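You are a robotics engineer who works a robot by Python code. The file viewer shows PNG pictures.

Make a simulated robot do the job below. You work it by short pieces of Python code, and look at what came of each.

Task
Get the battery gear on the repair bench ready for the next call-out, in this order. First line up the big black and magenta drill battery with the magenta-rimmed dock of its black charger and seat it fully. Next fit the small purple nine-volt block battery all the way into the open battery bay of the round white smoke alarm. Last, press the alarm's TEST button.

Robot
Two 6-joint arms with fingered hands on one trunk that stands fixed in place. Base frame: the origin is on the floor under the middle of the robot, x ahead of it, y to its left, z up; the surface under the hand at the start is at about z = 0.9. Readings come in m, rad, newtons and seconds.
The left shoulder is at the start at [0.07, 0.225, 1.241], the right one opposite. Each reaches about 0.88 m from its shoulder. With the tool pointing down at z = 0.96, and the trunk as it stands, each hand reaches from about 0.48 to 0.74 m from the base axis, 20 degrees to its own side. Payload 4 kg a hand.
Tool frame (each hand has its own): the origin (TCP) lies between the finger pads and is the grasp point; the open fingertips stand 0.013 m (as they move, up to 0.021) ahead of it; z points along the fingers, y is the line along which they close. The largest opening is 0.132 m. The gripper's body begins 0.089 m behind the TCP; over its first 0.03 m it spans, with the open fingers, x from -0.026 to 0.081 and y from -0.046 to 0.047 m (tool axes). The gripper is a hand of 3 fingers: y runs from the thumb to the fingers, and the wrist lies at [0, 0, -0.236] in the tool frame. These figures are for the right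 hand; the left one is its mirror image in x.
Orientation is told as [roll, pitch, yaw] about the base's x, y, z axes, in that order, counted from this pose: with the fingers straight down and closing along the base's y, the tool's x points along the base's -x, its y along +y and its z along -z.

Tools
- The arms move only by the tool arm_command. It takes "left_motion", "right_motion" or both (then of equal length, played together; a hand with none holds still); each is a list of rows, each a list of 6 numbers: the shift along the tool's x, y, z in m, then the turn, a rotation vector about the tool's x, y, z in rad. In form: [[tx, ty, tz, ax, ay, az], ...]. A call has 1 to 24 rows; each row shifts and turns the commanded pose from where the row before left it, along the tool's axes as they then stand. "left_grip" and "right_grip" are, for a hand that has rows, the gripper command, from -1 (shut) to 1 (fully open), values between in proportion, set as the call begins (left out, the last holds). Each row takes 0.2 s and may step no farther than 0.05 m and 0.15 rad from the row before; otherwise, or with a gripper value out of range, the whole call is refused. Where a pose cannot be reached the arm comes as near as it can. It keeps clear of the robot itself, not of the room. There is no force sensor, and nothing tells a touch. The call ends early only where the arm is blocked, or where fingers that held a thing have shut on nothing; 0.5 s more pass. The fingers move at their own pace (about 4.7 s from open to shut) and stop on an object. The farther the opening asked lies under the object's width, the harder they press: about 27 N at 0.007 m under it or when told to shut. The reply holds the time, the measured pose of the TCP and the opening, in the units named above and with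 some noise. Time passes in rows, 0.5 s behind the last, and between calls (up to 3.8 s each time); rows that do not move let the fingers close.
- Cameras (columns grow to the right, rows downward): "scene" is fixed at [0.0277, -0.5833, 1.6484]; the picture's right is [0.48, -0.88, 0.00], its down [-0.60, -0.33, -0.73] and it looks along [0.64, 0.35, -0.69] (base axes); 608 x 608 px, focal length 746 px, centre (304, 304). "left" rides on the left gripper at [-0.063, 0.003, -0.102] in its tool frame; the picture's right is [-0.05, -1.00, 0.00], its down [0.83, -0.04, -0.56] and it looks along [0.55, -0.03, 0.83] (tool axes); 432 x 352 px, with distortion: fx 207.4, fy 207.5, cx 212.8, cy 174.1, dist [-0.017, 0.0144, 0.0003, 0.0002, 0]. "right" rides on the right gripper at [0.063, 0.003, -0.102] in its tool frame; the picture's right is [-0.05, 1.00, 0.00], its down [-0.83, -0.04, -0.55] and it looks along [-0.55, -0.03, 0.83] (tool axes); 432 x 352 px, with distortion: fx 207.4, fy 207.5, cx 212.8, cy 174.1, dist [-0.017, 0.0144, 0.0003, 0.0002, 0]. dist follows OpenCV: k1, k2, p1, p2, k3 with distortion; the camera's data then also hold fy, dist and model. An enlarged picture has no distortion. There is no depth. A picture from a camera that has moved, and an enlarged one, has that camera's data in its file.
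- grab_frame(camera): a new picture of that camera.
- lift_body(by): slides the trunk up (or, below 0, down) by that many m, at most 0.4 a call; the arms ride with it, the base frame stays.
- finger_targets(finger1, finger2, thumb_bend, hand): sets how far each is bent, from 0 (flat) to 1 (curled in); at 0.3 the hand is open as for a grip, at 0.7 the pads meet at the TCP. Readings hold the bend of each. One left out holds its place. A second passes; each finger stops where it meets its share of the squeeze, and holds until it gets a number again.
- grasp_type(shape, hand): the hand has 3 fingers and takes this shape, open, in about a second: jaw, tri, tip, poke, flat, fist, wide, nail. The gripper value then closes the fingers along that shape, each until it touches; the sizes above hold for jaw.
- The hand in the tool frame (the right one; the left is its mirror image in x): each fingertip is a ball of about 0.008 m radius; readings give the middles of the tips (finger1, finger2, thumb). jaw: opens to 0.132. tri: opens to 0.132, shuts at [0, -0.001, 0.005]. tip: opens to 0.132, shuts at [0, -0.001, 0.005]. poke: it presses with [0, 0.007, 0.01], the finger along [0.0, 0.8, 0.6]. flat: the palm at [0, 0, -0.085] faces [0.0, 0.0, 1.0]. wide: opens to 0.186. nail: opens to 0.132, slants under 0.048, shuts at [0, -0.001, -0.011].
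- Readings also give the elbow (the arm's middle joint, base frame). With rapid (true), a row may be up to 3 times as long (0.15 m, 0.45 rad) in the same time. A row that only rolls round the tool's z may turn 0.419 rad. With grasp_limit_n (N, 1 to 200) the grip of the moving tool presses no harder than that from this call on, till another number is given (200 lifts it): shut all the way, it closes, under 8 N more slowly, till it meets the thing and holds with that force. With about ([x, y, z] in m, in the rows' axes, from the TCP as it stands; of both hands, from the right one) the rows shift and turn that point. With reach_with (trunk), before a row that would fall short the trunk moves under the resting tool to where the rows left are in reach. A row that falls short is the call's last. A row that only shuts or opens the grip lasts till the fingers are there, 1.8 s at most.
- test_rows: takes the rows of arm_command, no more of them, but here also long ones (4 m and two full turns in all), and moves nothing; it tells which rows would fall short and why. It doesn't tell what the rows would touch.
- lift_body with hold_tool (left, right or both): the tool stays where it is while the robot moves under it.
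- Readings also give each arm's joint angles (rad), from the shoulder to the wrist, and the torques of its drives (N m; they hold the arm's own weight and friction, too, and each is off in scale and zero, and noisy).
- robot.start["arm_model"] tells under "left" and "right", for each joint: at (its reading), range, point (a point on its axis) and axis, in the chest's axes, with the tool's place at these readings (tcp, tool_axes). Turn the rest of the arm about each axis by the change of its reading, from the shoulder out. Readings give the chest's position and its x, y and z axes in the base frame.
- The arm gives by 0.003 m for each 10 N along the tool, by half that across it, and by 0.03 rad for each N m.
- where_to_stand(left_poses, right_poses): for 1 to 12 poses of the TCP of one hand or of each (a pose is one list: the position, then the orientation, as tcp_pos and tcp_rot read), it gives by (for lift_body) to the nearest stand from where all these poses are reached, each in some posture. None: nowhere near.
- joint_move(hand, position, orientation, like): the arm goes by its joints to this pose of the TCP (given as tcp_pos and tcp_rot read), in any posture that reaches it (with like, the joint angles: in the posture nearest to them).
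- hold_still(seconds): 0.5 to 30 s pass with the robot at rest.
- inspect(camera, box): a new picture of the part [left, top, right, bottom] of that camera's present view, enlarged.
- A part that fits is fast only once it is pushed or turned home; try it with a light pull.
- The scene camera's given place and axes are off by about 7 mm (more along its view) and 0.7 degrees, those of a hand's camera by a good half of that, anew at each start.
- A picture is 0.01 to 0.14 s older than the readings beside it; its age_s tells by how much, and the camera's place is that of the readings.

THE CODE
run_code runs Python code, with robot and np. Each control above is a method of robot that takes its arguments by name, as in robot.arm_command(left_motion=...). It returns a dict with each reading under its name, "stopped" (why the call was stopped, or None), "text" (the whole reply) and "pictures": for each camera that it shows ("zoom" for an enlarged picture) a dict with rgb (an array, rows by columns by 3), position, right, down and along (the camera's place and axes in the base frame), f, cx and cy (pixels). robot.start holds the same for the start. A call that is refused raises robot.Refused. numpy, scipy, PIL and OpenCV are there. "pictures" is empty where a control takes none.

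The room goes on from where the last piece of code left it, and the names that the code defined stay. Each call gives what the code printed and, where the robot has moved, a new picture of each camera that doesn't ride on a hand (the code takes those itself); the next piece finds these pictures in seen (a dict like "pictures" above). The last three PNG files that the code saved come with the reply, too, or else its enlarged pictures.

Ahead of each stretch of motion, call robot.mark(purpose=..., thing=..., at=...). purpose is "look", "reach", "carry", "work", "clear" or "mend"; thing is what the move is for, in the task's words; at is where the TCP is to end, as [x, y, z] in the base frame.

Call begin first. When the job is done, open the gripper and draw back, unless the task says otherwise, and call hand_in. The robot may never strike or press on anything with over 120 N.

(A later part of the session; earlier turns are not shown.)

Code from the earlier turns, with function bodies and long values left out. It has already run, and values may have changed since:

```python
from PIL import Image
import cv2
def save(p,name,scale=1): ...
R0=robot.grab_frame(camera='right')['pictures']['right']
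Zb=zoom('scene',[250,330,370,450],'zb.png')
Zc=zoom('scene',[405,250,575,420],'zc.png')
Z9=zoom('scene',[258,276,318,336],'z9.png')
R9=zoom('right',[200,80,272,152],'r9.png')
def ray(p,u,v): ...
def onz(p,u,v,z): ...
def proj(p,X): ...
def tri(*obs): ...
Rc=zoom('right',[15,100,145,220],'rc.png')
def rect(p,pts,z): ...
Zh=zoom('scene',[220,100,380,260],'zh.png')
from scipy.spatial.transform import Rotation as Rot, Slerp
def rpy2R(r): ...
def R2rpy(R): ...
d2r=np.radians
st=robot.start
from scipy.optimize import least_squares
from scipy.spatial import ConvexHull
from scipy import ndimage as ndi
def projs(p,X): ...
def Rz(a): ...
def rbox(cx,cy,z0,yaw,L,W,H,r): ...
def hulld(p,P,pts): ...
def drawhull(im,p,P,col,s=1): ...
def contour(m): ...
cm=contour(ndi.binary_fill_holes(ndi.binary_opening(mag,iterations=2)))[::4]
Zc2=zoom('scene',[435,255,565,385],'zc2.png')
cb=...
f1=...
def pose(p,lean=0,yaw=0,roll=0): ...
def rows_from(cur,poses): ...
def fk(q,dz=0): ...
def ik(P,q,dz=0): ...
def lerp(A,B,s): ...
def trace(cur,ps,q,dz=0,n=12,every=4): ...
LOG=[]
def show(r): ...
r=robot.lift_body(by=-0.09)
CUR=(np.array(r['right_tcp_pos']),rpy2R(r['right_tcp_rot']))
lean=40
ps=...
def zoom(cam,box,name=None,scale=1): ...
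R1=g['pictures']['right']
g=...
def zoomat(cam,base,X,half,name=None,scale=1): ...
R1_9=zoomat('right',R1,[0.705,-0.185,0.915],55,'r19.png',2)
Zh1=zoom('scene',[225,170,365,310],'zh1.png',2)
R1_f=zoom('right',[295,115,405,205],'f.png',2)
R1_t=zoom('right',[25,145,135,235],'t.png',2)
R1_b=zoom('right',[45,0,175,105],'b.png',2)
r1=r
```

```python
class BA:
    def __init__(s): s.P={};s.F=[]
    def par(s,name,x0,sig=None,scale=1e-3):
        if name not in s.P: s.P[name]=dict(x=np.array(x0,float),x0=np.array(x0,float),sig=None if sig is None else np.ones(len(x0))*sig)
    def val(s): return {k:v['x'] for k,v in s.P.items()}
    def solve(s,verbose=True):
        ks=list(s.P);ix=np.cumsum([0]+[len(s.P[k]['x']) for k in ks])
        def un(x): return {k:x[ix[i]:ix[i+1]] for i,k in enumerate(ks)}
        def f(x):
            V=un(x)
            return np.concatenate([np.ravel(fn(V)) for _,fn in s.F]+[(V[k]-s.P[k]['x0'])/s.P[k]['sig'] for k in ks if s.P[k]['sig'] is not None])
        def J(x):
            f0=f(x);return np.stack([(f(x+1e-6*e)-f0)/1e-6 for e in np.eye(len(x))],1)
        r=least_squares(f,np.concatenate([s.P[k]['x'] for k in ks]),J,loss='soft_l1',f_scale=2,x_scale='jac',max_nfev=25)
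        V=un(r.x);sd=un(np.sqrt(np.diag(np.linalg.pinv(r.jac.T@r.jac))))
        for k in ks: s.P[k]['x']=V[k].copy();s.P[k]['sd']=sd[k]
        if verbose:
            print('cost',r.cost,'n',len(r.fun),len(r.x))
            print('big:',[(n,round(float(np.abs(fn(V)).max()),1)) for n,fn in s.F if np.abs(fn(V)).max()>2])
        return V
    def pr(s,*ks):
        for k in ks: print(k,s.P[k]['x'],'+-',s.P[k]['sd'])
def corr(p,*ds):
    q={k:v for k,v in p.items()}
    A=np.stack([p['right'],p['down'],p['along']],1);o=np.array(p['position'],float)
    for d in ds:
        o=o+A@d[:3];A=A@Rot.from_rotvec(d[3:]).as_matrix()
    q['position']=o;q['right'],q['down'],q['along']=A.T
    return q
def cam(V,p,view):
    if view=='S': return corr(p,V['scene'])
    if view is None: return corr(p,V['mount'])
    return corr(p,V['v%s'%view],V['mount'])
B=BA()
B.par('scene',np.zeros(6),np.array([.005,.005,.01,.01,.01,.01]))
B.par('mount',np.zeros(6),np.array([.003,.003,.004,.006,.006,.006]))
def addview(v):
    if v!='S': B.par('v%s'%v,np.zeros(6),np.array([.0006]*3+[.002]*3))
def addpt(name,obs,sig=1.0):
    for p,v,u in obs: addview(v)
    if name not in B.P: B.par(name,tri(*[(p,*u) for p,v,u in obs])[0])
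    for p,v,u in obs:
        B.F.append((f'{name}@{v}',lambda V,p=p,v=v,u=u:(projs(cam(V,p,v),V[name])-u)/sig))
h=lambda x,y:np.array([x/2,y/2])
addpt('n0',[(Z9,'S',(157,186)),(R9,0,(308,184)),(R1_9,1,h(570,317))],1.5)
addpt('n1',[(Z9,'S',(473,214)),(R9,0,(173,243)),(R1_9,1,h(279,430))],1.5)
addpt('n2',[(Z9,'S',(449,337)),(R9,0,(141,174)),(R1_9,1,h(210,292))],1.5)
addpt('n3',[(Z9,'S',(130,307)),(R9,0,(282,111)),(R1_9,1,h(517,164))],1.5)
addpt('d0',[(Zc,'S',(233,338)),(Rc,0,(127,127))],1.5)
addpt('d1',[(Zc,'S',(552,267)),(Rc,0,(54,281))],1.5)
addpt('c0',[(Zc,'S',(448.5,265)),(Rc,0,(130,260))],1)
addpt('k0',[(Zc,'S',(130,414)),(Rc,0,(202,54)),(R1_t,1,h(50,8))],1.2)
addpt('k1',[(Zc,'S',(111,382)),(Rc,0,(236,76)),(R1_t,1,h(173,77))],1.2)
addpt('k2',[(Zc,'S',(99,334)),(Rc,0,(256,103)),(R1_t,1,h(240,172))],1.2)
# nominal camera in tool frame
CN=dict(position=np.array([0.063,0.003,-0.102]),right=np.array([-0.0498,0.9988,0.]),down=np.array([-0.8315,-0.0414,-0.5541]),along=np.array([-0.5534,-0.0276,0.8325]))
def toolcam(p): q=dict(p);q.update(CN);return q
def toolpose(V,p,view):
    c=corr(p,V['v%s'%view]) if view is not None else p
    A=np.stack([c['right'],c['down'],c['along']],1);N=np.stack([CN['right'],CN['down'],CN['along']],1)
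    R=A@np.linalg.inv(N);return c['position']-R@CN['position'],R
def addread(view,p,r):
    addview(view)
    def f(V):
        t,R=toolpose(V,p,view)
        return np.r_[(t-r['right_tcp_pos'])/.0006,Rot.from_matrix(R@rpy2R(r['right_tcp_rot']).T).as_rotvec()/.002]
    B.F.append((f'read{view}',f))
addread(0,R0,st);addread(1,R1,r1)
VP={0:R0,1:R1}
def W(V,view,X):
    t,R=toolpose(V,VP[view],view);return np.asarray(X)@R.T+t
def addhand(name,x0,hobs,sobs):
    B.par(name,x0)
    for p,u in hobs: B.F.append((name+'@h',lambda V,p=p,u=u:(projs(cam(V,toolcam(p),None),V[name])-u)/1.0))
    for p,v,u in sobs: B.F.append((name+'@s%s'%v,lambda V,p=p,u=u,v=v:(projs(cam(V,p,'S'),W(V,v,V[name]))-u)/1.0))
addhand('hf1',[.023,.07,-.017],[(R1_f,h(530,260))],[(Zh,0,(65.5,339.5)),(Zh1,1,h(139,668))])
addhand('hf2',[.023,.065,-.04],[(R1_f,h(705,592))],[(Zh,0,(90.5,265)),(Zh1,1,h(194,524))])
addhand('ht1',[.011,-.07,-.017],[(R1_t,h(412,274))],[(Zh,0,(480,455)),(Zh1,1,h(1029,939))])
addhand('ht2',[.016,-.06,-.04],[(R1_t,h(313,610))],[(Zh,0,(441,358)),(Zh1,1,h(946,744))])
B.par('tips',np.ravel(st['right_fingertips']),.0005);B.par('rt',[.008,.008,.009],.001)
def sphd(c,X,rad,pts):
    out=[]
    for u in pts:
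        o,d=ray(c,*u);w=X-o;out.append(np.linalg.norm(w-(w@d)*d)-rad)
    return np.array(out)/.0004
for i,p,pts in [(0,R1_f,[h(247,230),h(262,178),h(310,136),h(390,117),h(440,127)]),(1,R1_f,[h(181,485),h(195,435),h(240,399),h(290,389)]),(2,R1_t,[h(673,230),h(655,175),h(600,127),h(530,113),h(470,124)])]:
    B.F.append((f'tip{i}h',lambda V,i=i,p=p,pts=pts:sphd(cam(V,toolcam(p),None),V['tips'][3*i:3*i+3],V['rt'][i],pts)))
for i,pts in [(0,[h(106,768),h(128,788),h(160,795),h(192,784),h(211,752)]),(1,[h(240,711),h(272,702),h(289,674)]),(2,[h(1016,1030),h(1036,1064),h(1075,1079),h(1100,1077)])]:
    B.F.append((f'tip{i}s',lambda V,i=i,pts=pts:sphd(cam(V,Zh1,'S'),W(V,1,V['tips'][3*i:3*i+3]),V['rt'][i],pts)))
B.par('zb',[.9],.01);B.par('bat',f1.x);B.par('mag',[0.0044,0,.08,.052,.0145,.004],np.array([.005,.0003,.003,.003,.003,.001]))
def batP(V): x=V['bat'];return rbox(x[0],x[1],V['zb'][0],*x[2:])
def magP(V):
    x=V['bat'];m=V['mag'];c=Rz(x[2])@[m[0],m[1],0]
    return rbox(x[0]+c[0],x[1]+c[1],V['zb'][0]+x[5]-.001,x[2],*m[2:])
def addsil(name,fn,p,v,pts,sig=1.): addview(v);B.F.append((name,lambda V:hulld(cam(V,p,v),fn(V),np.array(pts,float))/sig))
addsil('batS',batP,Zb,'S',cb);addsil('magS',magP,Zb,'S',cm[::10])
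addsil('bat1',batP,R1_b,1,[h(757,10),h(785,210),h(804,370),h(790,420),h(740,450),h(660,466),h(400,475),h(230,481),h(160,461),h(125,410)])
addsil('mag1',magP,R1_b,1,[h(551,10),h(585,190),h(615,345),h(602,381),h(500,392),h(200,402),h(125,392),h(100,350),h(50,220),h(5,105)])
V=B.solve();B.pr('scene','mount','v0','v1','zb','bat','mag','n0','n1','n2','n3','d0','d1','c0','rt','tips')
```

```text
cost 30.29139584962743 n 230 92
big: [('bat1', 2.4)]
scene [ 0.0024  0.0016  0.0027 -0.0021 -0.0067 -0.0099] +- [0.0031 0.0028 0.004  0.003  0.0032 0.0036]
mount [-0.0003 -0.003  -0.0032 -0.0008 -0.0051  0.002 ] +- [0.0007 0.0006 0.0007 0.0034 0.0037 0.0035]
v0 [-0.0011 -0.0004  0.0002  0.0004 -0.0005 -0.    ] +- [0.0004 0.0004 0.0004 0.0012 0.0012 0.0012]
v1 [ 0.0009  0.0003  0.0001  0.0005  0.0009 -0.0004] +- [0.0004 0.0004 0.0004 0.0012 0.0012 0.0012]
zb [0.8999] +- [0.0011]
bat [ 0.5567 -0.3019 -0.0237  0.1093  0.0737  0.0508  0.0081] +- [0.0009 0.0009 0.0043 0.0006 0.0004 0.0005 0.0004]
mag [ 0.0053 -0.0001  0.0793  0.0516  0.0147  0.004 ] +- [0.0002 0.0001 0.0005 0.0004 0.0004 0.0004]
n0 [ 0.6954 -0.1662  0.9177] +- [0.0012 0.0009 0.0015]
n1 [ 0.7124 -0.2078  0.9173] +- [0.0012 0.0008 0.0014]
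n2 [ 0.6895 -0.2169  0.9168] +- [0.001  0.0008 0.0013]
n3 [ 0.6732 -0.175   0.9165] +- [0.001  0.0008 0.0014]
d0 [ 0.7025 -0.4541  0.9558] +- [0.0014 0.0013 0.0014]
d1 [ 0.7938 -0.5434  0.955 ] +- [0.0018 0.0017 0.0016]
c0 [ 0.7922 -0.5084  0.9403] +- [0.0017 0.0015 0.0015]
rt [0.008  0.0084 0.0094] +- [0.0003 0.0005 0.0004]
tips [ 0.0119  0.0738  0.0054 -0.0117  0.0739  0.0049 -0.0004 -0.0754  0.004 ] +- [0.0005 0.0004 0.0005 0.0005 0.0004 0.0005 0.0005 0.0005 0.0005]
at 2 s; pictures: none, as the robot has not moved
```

```python
DZ=-0.09
CUR=pose([0.6597,-0.2245,1.0228])
def plan(cur,wps,v=0.03,w=0.11,dq=0.2,blend=0.3,vs=None,ease=1.5,q=None,usejoint=True,verbose=True):
    K=[cur]+list(wps);N=len(wps);M=30*N
    def lin(s):
        i=min(int(s),N-1);return lerp(K[i],K[i+1],s-i)
    def at(s):
        j=int(round(s))
        if 0<j<N and abs(s-j)<blend:
            t=(s-j+blend)/(2*blend)
            return lerp(lerp(lin(j-blend),K[j],t),lerp(K[j],lin(j+blend),t),t)
        return lin(s)
    S=np.linspace(0,N,M+1);P=[at(s) for s in S]
    q=np.array(LOG[-1]['right_joint angles']) if q is None else q
    Q=[]
    for p in P:
        if usejoint: q,e=ik(p,q,DZ)
        Q.append(q)
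    Q=np.array(Q);T=[0]
    for i in range(M):
        vv=v if vs is None else vs[min(int(S[i]),N-1)]
        T.append(T[-1]+max(np.linalg.norm(P[i+1][0]-P[i][0])/vv,Rot.from_matrix(P[i][1].T@P[i+1][1]).magnitude()/w,np.abs(Q[i+1]-Q[i]).max()/dq,1e-6))
    T=np.array(T);n=max(1,int(np.ceil(T[-1]+ease)))
    k=np.arange(n)+.5;sp=np.minimum(1,np.minimum(k,n-k)/max(ease,1e-3));c=np.cumsum(sp)/sp.sum()*T[-1]
    ps=[at(s) for s in np.interp(c,T,S)]
    if verbose: print('rows',n,'q end',Q[-1].round(2),'min',Q.min(0).round(2),'max',Q.max(0).round(2))
    return ps
def play(ps,grip=None,**kw):
    global CUR
    while ps:
        n=len(ps) if len(ps)<=24 else 24
        part,ps=ps[:n],ps[n:]
        a=dict(right_motion=rows_from(CUR,part),**kw)
        if grip is not None: a['right_grip']=float(grip)
        r=robot.arm_command(**a);CUR=part[-1];show(r)
        print(' err mm',((np.array(r['right_tcp_pos'])-CUR[0])*1000).round(1),'rot',np.degrees(Rot.from_matrix(rpy2R(r['right_tcp_rot'])@CUR[1].T).as_rotvec()).round(2))
        extra=[l for l in r['text'].split('\n') if not l.startswith(('left_','right_','time','chest','trunk'))]
        if extra: print(extra)
        if r['stopped']: print(r['text']);break
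    return r
def gv(o): return 2*o/0.132-1
ps=plan(CUR,[pose([0.541,-0.3016,1.008],40,-1.4),pose([0.549,-0.3018,0.9435],40,-1.4)],vs=[.03,.014],blend=0.2)
t=robot.test_rows(right_motion=rows_from(CUR,ps))['text'];print(t)
if 'every row' in t and len(ps)<=24:
    robot.mark(purpose='reach',thing='drill battery',at=[0.549,-0.3018,0.9435])
    r2=play(ps,grip=gv(0.108))
    R2=robot.grab_frame(camera='right')['pictures']['right'];save(R2,'r.png',2)
    Z2=zoom('scene',[220,300,390,470],'z.png')
```

```text
rows 20 q end [ 2.64  0.5   0.    2.23 -2.62 -0.38  0.63] min [ 2.21 -0.    0.    0.92 -2.62 -1.29 -1.58] max [ 2.83  0.52  0.    2.25  0.   -0.22  0.63]
every row is in reach
right fingertips at the last pose, as now bent (base frame): [[0.544, -0.228, 0.931], [0.562, -0.229, 0.947], [0.549, -0.377, 0.94]]
t 6.9 stopped None pos [0.5483, -0.3022, 0.9429] rot [  0.1 -40.2  -1.7] open 0.1059
 q [2.709, 0.59, 0.0, 2.309, -2.567, -0.459, 0.517] tau [13.25, -6.36, 1.67, -1.06, -0.11, -0.35, -0.01] chest [0.0227, -0.0006, 1.1519]
 tips [[0.0124, 0.0621, 0.0047], [-0.012, 0.0629, 0.0054], [0.0, -0.0632, 0.0041]] [0.37, 0.37, 0.38]
 err mm [-0.7 -0.4 -0.6] rot [ 0.04 -0.17 -0.22]
["right joints allow a turn about the tool's z of: [2.269, -3.491]"]
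at 7 s; pictures: scene, r.png, z.png
```

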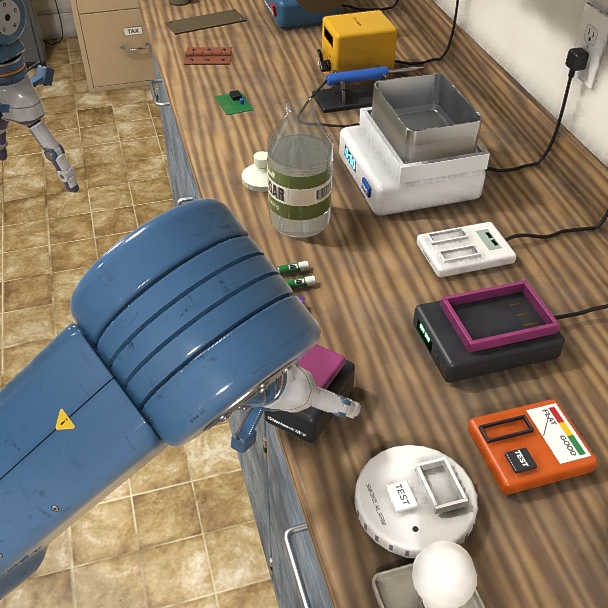

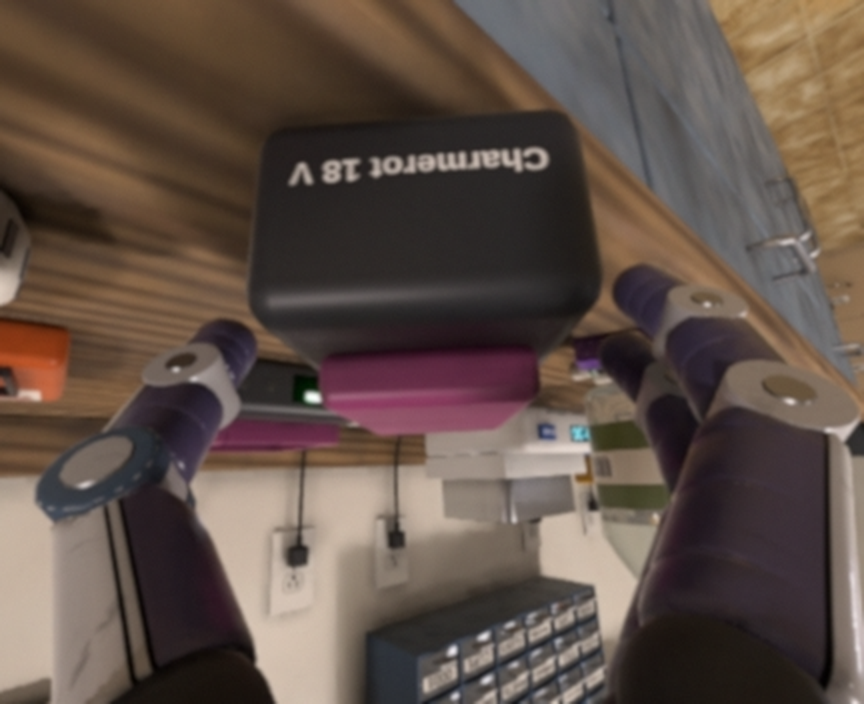

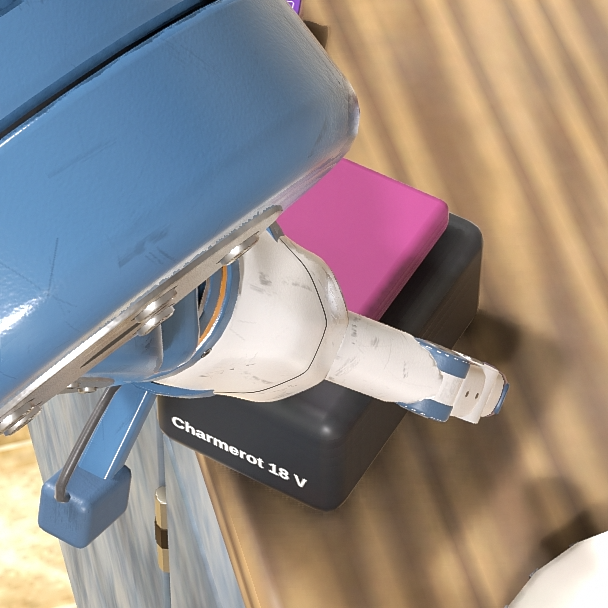

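```python
VP[2]=R2;addread(2,R2,r2)
def edgepts(p,c,P,step=10,rng=6,mask=None,minc=12):
    """points on the true outline near the model's outline"""
    a=ndi.gaussian_filter(p['rgb'].astype(float),(0.7,0.7,0));H,Wd=a.shape[:2]
    q=projs(c,P);hv=q[ConvexHull(q).vertices];hv=np.r_[hv,hv[:1]]
    L=np.r_[0,np.cumsum(np.linalg.norm(np.diff(hv,axis=0),axis=1))];out=[]
    pt=lambda s:np.array([np.interp(s%L[-1],L,hv[:,0]),np.interp(s%L[-1],L,hv[:,1])])
    for s in np.arange(0,L[-1],step):
        u=pt(s);t=pt(s+1)-pt(s-1);t/=np.linalg.norm(t);n=np.array([t[1],-t[0]])
        if not(rng<u[0]<Wd-rng and rng<u[1]<H-rng) or (mask is not None and not mask(*u)): continue
        k=np.arange(-rng,rng+.01,.25);X=u+k[:,None]*n-.5
        pr=np.stack([ndi.map_coordinates(a[...,ch],[X[:,1],X[:,0]],order=1) for ch in range(3)],1)
        g=np.linalg.norm(ndi.gaussian_filter1d(pr,3,axis=0,order=1),axis=1)*4;j=g.argmax()
        if g[j]>minc and 2<j<len(k)-3: out.append(u+k[j]*n)
    return np.array(out)
def overlay(p,c,Ps,name,pts=None,s=2):
    im=cv2.resize(p['rgb'].astype(np.uint8),None,fx=s,fy=s,interpolation=cv2.INTER_CUBIC)
    for P,col in zip(Ps,[(0,255,0),(0,255,255),(255,255,0),(255,0,0)]*3): drawhull(im,c,P,col,s)
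    if pts is not None:
        for u in pts: cv2.circle(im,(int(u[0]*s),int(u[1]*s)),2,(255,0,0),-1)
    Image.fromarray(im).save(name)
e1=edgepts(R2,cam(V,R2,None),batP(V),step=18,rng=8,mask=lambda x,y:y<168,minc=6)
e2=edgepts(R2,cam(V,R2,None),magP(V),step=14,rng=6,minc=6)
addsil('bat2',batP,R2,2,e1,.7);addsil('mag2',magP,R2,2,e2,.7)
V=B.solve();B.pr('scene','mount','v2','zb','bat','mag','d0','d1','c0')
overlay(R2,cam(V,R2,2),[batP(V),magP(V)],'o.png',np.r_[e1,e2])
print(toolpose(V,R2,2)[0],np.degrees(R2rpy(toolpose(V,R2,2)[1])))
```

```text
cost 79.65905731307531 n 282 98
big: [('batS', 2.6), ('bat1', 3.2), ('bat2', 5.4), ('mag2', 2.9)]
scene [-0.0004 -0.0001  0.0054 -0.0039 -0.004  -0.0111] +- [0.0028 0.0026 0.0027 0.0028 0.003  0.0024]
mount [-0.0005 -0.0036 -0.0031 -0.004  -0.0044  0.0014] +- [0.0007 0.0006 0.0007 0.0028 0.0032 0.0024]
v2 [-0.0008  0.0002  0.0008 -0.0019 -0.0005 -0.0023] +- [0.0004 0.0004 0.0004 0.0015 0.0014 0.0015]
zb [0.8997] +- [0.0006]
bat [ 0.5566 -0.3018 -0.0259  0.1096  0.0737  0.0525  0.0093] +- [0.0006 0.0006 0.0033 0.0005 0.0003 0.0003 0.0004]
mag [ 0.0051 -0.0001  0.0799  0.052   0.0133  0.0042] +- [0.0002 0.0001 0.0004 0.0003 0.0003 0.0004]
d0 [ 0.7022 -0.4535  0.9564] +- [0.0011 0.0009 0.0011]
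d1 [ 0.7934 -0.5426  0.9558] +- [0.0015 0.0012 0.0012]
c0 [ 0.7918 -0.5078  0.941 ] +- [0.0013 0.0011 0.0011]
[ 0.5481 -0.3017  0.9423] [  0.1106 -40.2616  -1.7033]
at 7 s; pictures: o.png
```

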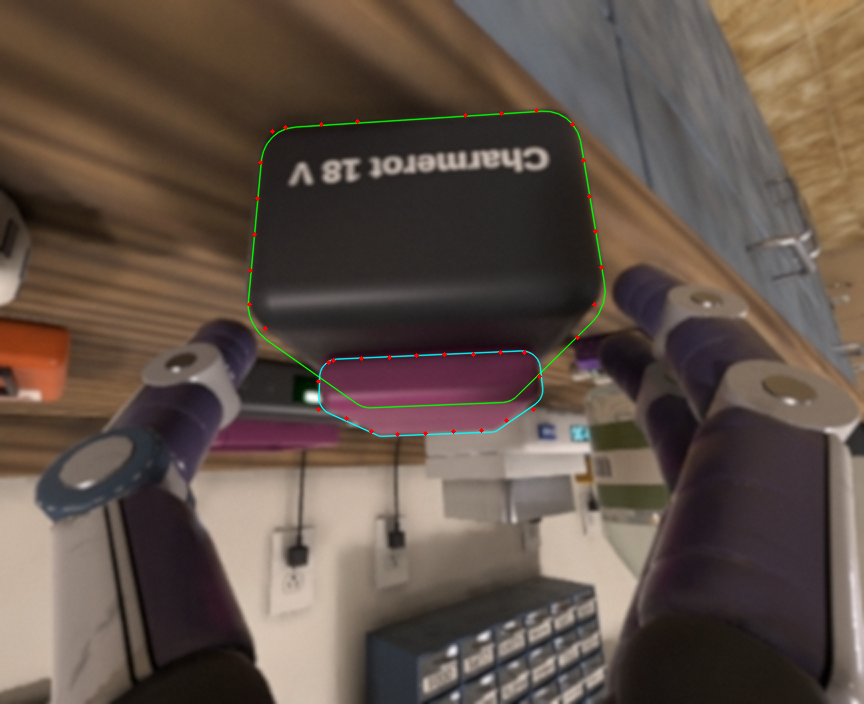

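```python
T=pose([0.554,-0.3018,0.9395],40,-1.4)
robot.mark(purpose='reach',thing='drill battery',at=T[0].tolist())
r3=play([lerp(CUR,T,.6),T]+[T]*6,grip=-1)
R3=robot.grab_frame(camera='right')['pictures']['right']
Z3=zoom('scene',[250,330,370,450])
overlay(R3,cam(V,R3,None),[batP(V),magP(V)],'o.png')
overlay(Z3,cam(V,Z3,'S'),[batP(V),magP(V)],'o2.png')
cS=cam(V,Zc2,'S')
print('dock');rect(cam(V,Zc,'S'),[(132,169),(434,107),(552,267),(233,338)],.956)
rect(cam(V,Zc,'S'),[(150,176),(426,119),(531,259),(242,324)],.956)
```

```text
t 8.9 stopped None pos [0.552, -0.3009, 0.9392] rot [  0.1 -40.2  -1.5] open 0.0689
 q [2.688, 0.565, 0.0, 2.293, -2.601, -0.447, 0.565] tau [12.94, -6.44, 1.09, -1.82, -0.2, -0.71, 0.09] chest [0.0221, 0.0008, 1.1503]
 tips [[0.0119, 0.0408, 0.0066], [-0.0125, 0.0406, 0.0051], [0.0, -0.0455, 0.0045]] [0.5, 0.5, 0.49]
 err mm [-2.   0.9 -0.3] rot [ 0.04 -0.17 -0.11]
["right joints allow a turn about the tool's z of: [2.269, -3.665]"]
dock
c [ 0.7799 -0.4662  0.956 ] len [0.1272, 0.0906, 0.1274, 0.0907] ang [-44.6, -135.4, 135.5, 44.5]
c [ 0.7798 -0.466   0.956 ] len [0.1159, 0.0794, 0.116, 0.0799] ang [-44.5, -134.8, 135.7, 45.2]
at 9 s; pictures: scene, o.png, o2.png
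```

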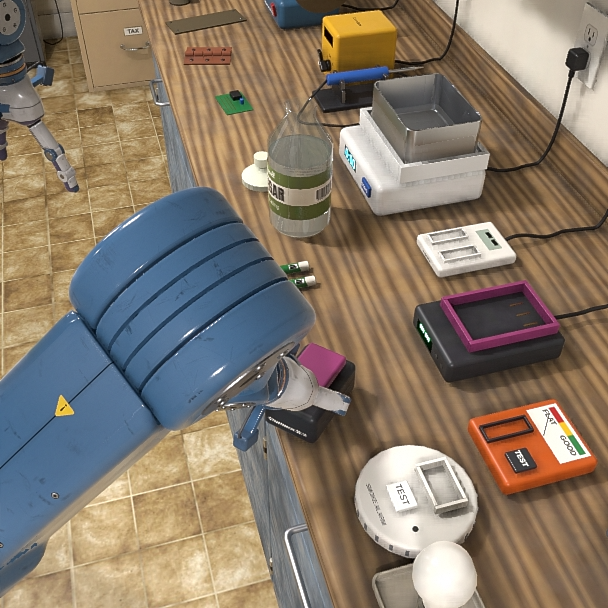

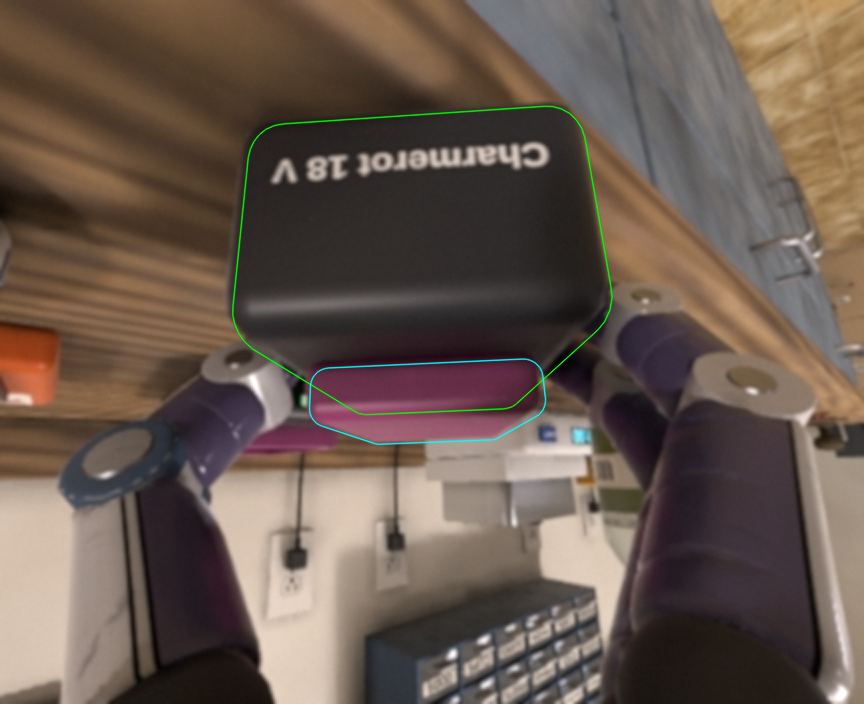

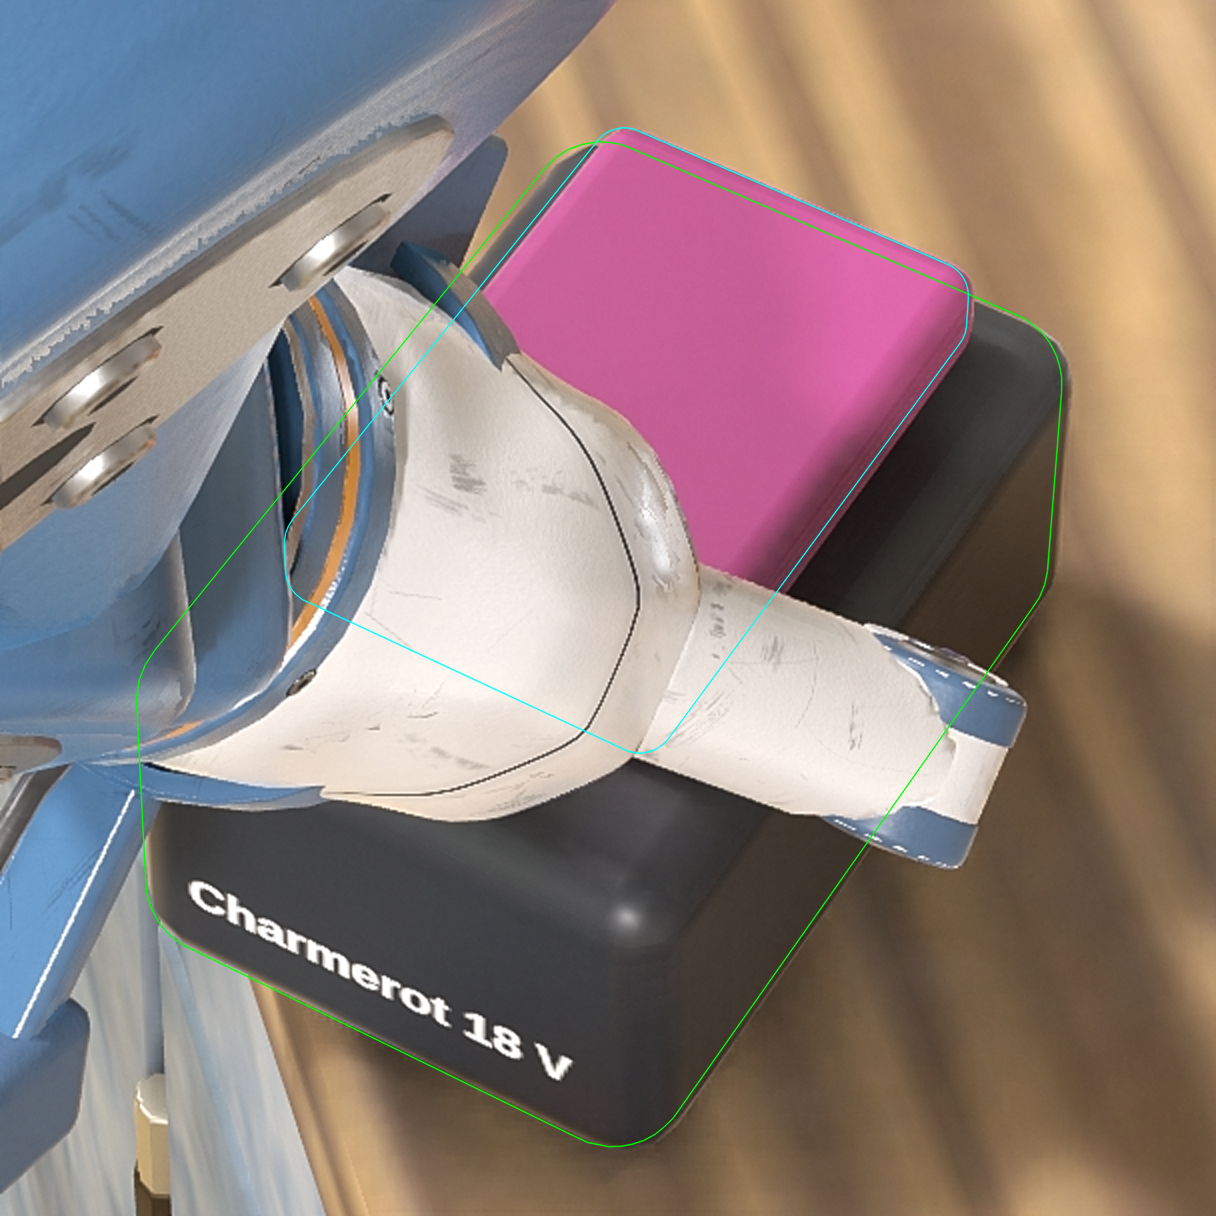

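```python
dockc=np.array([0.7798,-0.466,0.94]);dyaw=-44.7
off=Rz(d2r(dyaw+1.4))@np.array([0.0036,-0.0015,-0.039])
Tseat=dockc-off;print(Tseat)
ps=plan(CUR,[pose([0.566,-0.308,1.02],40,-3),pose(Tseat+[-0.006,0.004,0.055],40,dyaw),pose(Tseat+[0,0,0.029],40,dyaw)],vs=[.02,.028,.012],blend=0.3)
t=robot.test_rows(right_motion=rows_from(CUR,ps))['text'];print(t)
if 'every row' in t and len(ps)<=24:
    robot.mark(purpose='carry',thing='drill battery',at=Tseat.tolist())
    r4=play(ps)
    R4=robot.grab_frame(camera='right')['pictures']['right'];save(R4,'r.png',2)
    Z4=zoom('scene',[430,215,585,370],'z.png',2)
```

```text
[ 0.7782 -0.4624  0.979 ]
rows 18 q end [ 2.02  0.23  0.    0.76 -0.68 -0.73 -0.63] min [ 2.02  0.23  0.    0.76 -2.65 -0.75 -0.63] max [ 2.78  0.48  0.    2.21 -0.68 -0.28  0.68]
every row is in reach
right fingertips at the last pose, as now bent (base frame): [[0.802, -0.43, 0.996], [0.815, -0.442, 1.013], [0.747, -0.497, 1.005]]
t 13.4 stopped None pos [0.7772, -0.4644, 1.0084] rot [  0.2 -39.7 -44.9] open 0.0672
 q [2.161, 0.255, 0.0, 0.983, -0.803, -0.663, -0.518] tau [26.96, -4.48, 1.49, -6.43, -0.8, 0.45, 0.03] chest [0.0239, -0.0014, 1.1519]
 tips [[0.0119, 0.0408, 0.0066], [-0.0125, 0.0406, 0.0051], [0.0, -0.0444, 0.0042]] [0.5, 0.5, 0.49]
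 err mm [-1.  -2.   0.4] rot [ 0.3   0.12 -0.05]
["right joints allow a turn about the tool's z of: [3.491, -2.269]"]
at 13 s; pictures: scene, r.png, z.png
```

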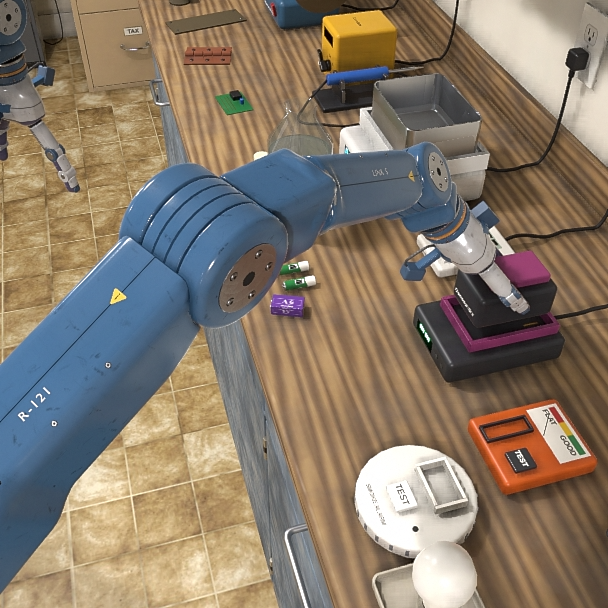

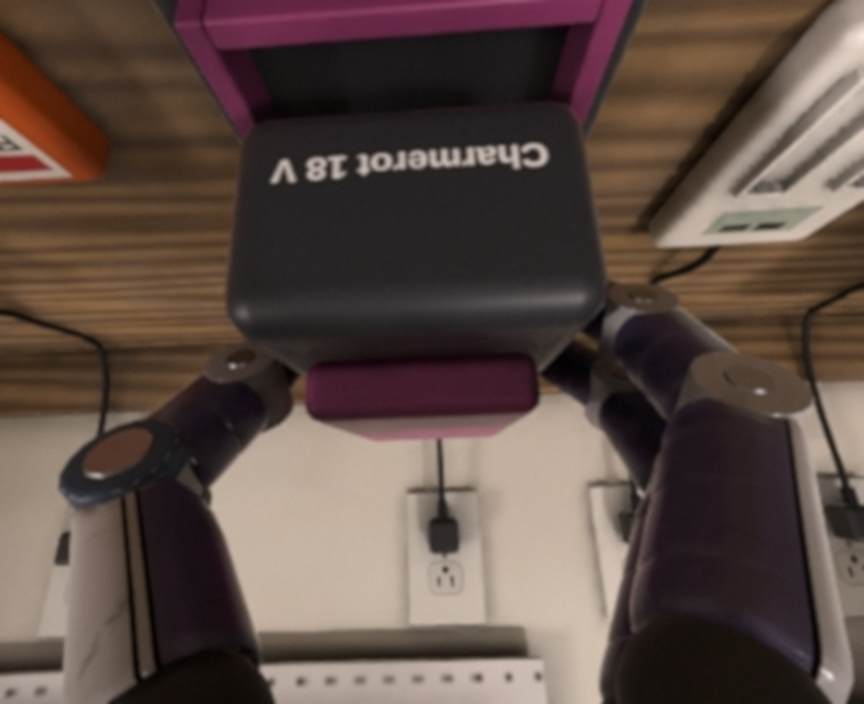

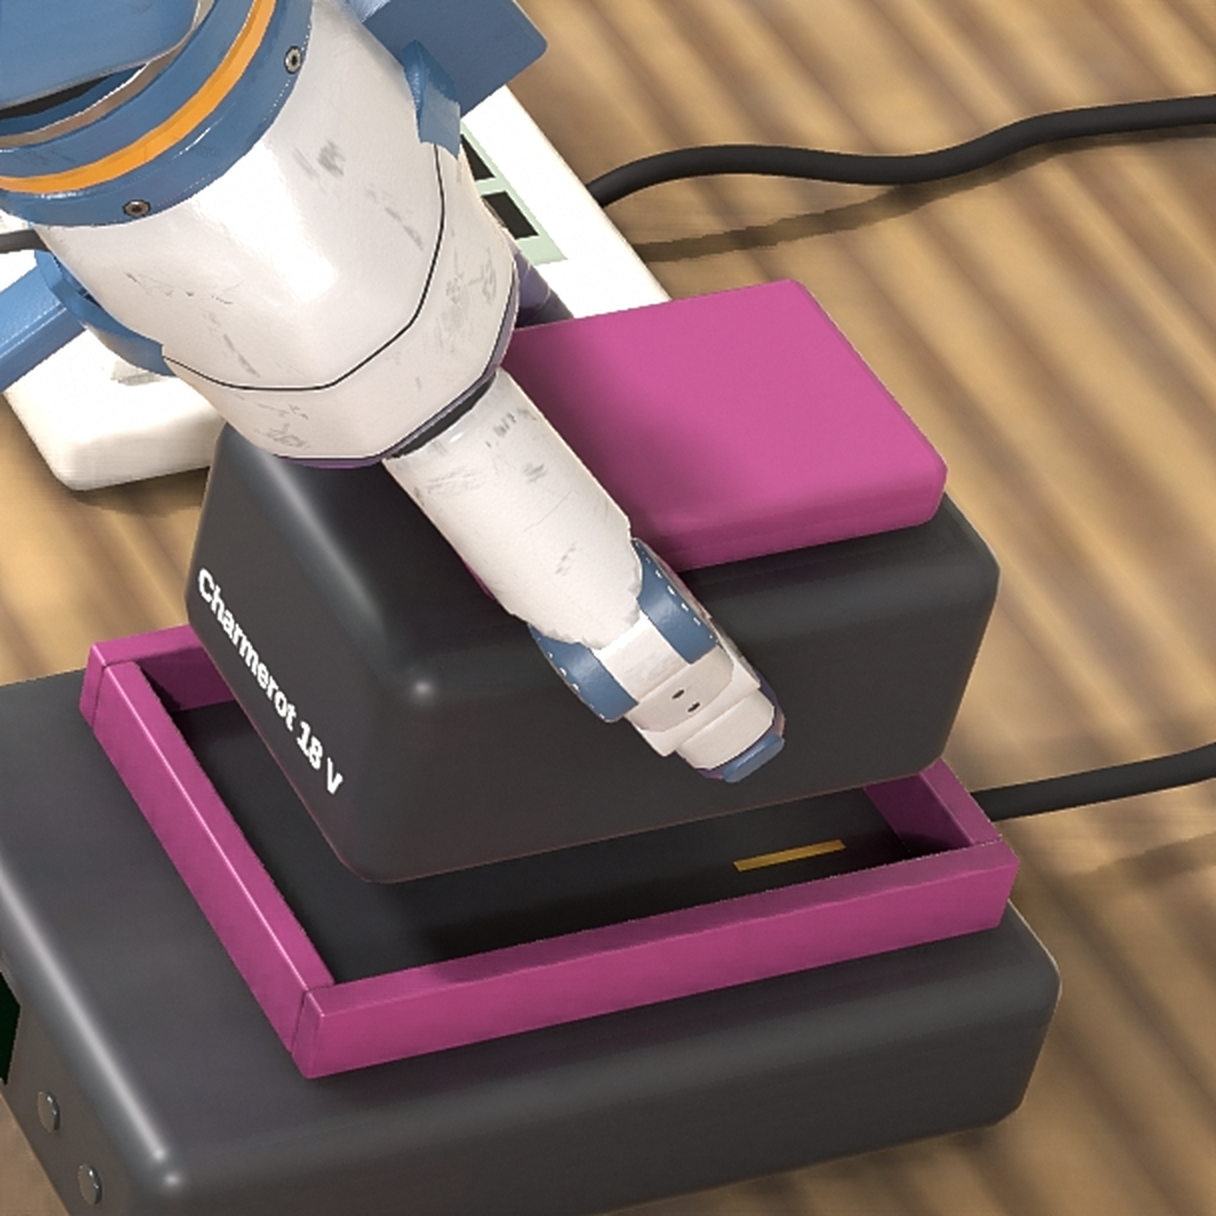

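```python
VP[4]=R4;addread(4,R4,r4)
B.par('dock',[.7798,-.466,.956,d2r(-44.7),.116,.0797,.0056])
def dockpt(V,sx,sy,outer,dz=0):
    x=V['dock'];t=x[6]*outer
    return x[:3]+Rz(x[3])@[sx*(x[4]/2+t),sy*(x[5]/2+t),dz]
def addmp(name,fn,p,v,u,sig=1.2): addview(v);B.F.append((name,lambda V:(projs(cam(V,p,v),fn(V))-u)/sig))
for p,v,L in [(Zc,'S',[((-1,1,1),(132,169)),((1,1,1),(434,107)),((1,-1,1),(552,267)),((-1,-1,1),(233,338)),((-1,1,0),(150,176)),((1,1,0),(426,119)),((1,-1,0),(531,259)),((-1,-1,0),(242,324))]),
              (Z4,'S',[((-1,1,0),h(135,659)),((-1,-1,0),h(334,982)),((1,-1,0),h(975,843)),((-1,1,1),h(94,644)),((1,-1,1),h(1019,862))]),
              (R4,4,[((-1,-1,0),h(218,50)),((-1,1,0),h(598,22)),((-1,-1,1),h(175,26))])]:
    for k,u in L: addmp(f'dock{k}@{v}',lambda V,k=k:dockpt(V,*k),p,v,np.array(u))
B.par('held',[.779,-.467,.969,0,0,0])
def heldT(V,P,key='held'):
    x=V['bat'];y=V[key]
    Pl=(P-[x[0],x[1],V['zb'][0]])@Rz(x[2])
    return Pl@(Rz(d2r(-44.7))@Rot.from_rotvec(y[3:]).as_matrix()).T+y[:3]
hb=lambda V:heldT(V,batP(V));hm=lambda V:heldT(V,magP(V))
addsil('hbS',hb,Z4,'S',[h(214,460),h(200,525),h(186,598),h(193,630),h(250,722),h(335,855),h(375,882),h(520,857),h(700,820),h(900,779),h(938,762),h(965,690),h(997,590),h(993,558),h(960,512)])
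addsil('hmS',hm,Z4,'S',[h(560,321),h(680,299),h(780,280),h(803,287),h(870,370),h(940,457),h(945,485),h(932,519),h(800,548),h(700,567)])
addsil('hb4',hb,R4,4,[h(300,117),h(420,109),h(535,102),h(570,109),h(586,140),h(596,210),h(607,285),h(590,326),h(555,357),h(280,362),h(240,332),h(227,305),h(234,215),h(243,145),h(258,125)],.8)
addsil('hm4',hm,R4,4,[h(340,362),h(500,355),h(305,400),h(538,388),h(340,429),h(420,438),h(510,423)],.8)
V=B.solve();B.pr('scene','mount','v4','zb','bat','mag','dock','held')
overlay(R4,cam(V,R4,4),[hb(V),hm(V)],'o.png');overlay(Z4,cam(V,Z4,'S'),[hb(V),hm(V)],'o2.png')
print('rel in dock axes',Rz(V['dock'][3]).T@(V['held'][:3]-V['dock'][:3]),'rot',np.degrees(V['held'][3:]),'dock yaw',np.degrees(V['dock'][3]))
print(toolpose(V,R4,4)[0],np.degrees(R2rpy(toolpose(V,R4,4)[1])))
```

```text
cost 105.57200365623561 n 373 117
big: [('batS', 2.2), ('bat1', 3.0), ('bat2', 5.0), ('mag2', 3.1)]
scene [-0.001  -0.0007  0.0026 -0.0047 -0.0033 -0.0084] +- [0.0025 0.0022 0.0017 0.0023 0.0026 0.0016]
mount [-0.0004 -0.0035 -0.0038 -0.0033 -0.0056  0.0035] +- [0.0006 0.0005 0.0005 0.0024 0.0027 0.002 ]
v4 [ 0.0003  0.0004  0.0004 -0.0009  0.0011 -0.0011] +- [0.0004 0.0004 0.0005 0.0014 0.0015 0.0014]
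zb [0.8999] +- [0.0006]
bat [ 0.5558 -0.3019 -0.0281  0.11    0.074   0.0523  0.0093] +- [0.0005 0.0005 0.0026 0.0003 0.0003 0.0003 0.0003]
mag [ 0.0052 -0.0001  0.0799  0.0522  0.0135  0.0043] +- [0.0001 0.0001 0.0004 0.0003 0.0003 0.0004]
dock [ 0.7785 -0.4675  0.9566 -0.785   0.1161  0.0798  0.0054] +- [0.0007 0.0006 0.0007 0.003  0.0004 0.0004 0.0002]
held [ 0.7777 -0.4663  0.9678  0.0038  0.0142 -0.0064] +- [0.0006 0.0006 0.0006 0.0049 0.0053 0.006 ]
rel in dock axes [-0.0014  0.0002  0.0111] rot [ 0.2194  0.8115 -0.3672] dock yaw -44.97859485416139
[ 0.7768 -0.4634  1.0082] [  0.2296 -39.7106 -44.9847]
at 13 s; pictures: o.png, o2.png
```

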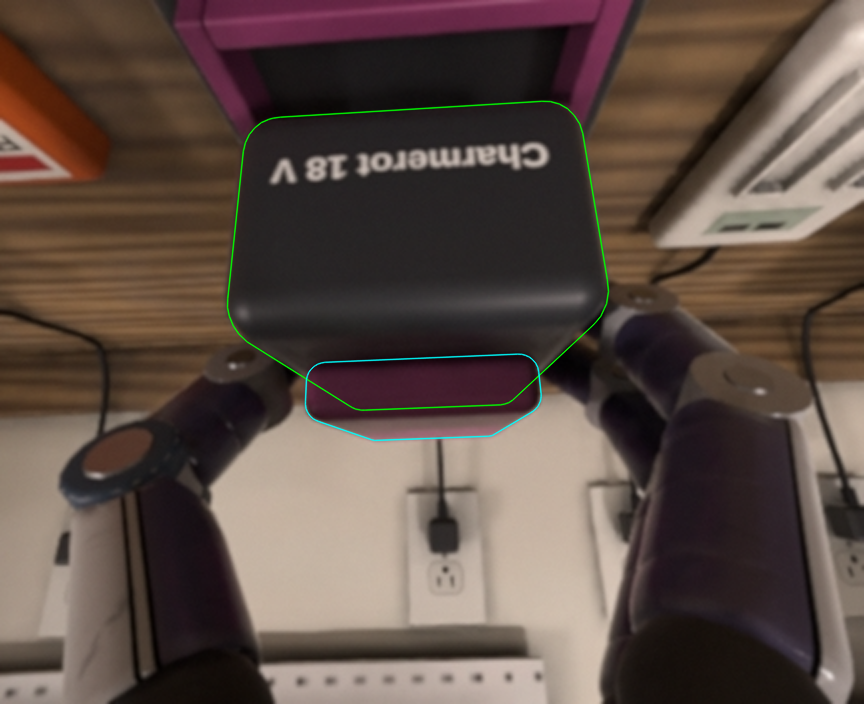

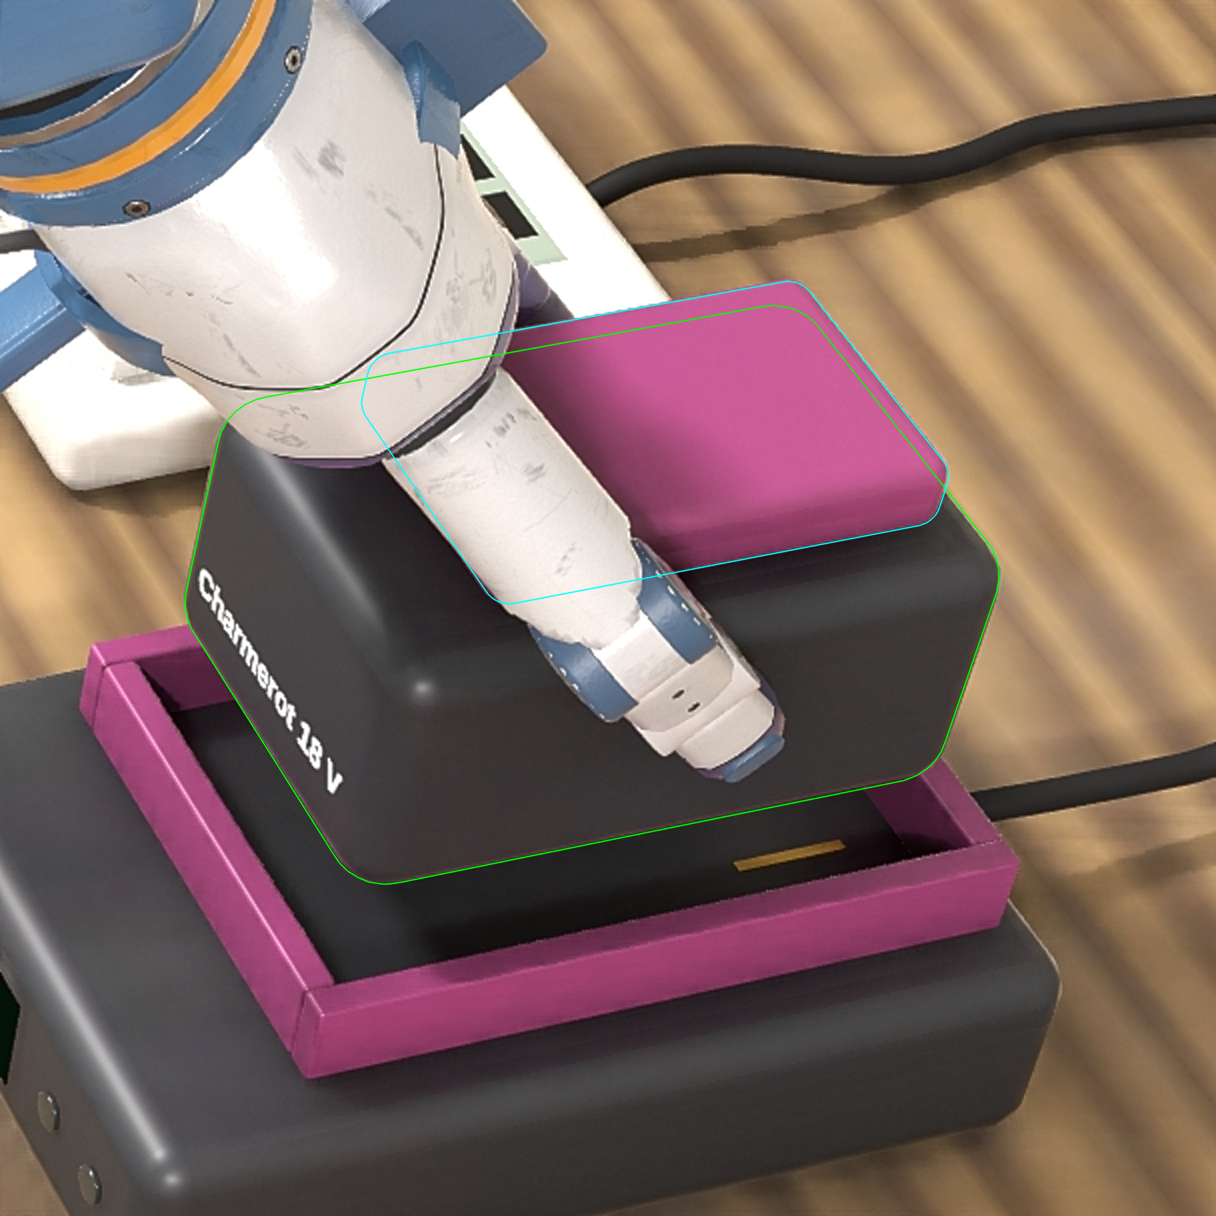

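```python
u=Rz(V['dock'][3])@[1,0,0]
p0=CUR[0]+0.0008*u
robot.mark(purpose='work',thing='drill battery',at=(p0-[0,0,.031]).tolist())
ps=[pose(p0-[0,0,d],40.8,dyaw) for d in (.003,.008,.013,.018,.022,.025,.027,.029,.031)]
r5=play(ps)
R5=robot.grab_frame(camera='right')['pictures']['right'];save(R5,'r.png',2)
Z5=zoom('scene',[405,225,575,395],'z.png',2)
```

```text
t 15.6 stopped None pos [0.7772, -0.4636, 0.978] rot [  0.1 -40.5 -44.8] open 0.0671
 q [2.117, 0.253, 0.0, 1.002, -0.874, -0.611, -0.433] tau [24.87, -4.23, 1.27, -5.19, -0.63, 0.2, -0.01] chest [0.0234, -0.0011, 1.1519]
 tips [[0.0118, 0.0414, 0.0048], [-0.0125, 0.0406, 0.0051], [0.0, -0.0444, 0.0042]] [0.5, 0.5, 0.49]
 err mm [-1.6 -0.6  1. ] rot [ 0.28  0.22 -0.07]
["right joints allow a turn about the tool's z of: [3.491, -2.443]"]
at 16 s; pictures: scene, r.png, z.png
```

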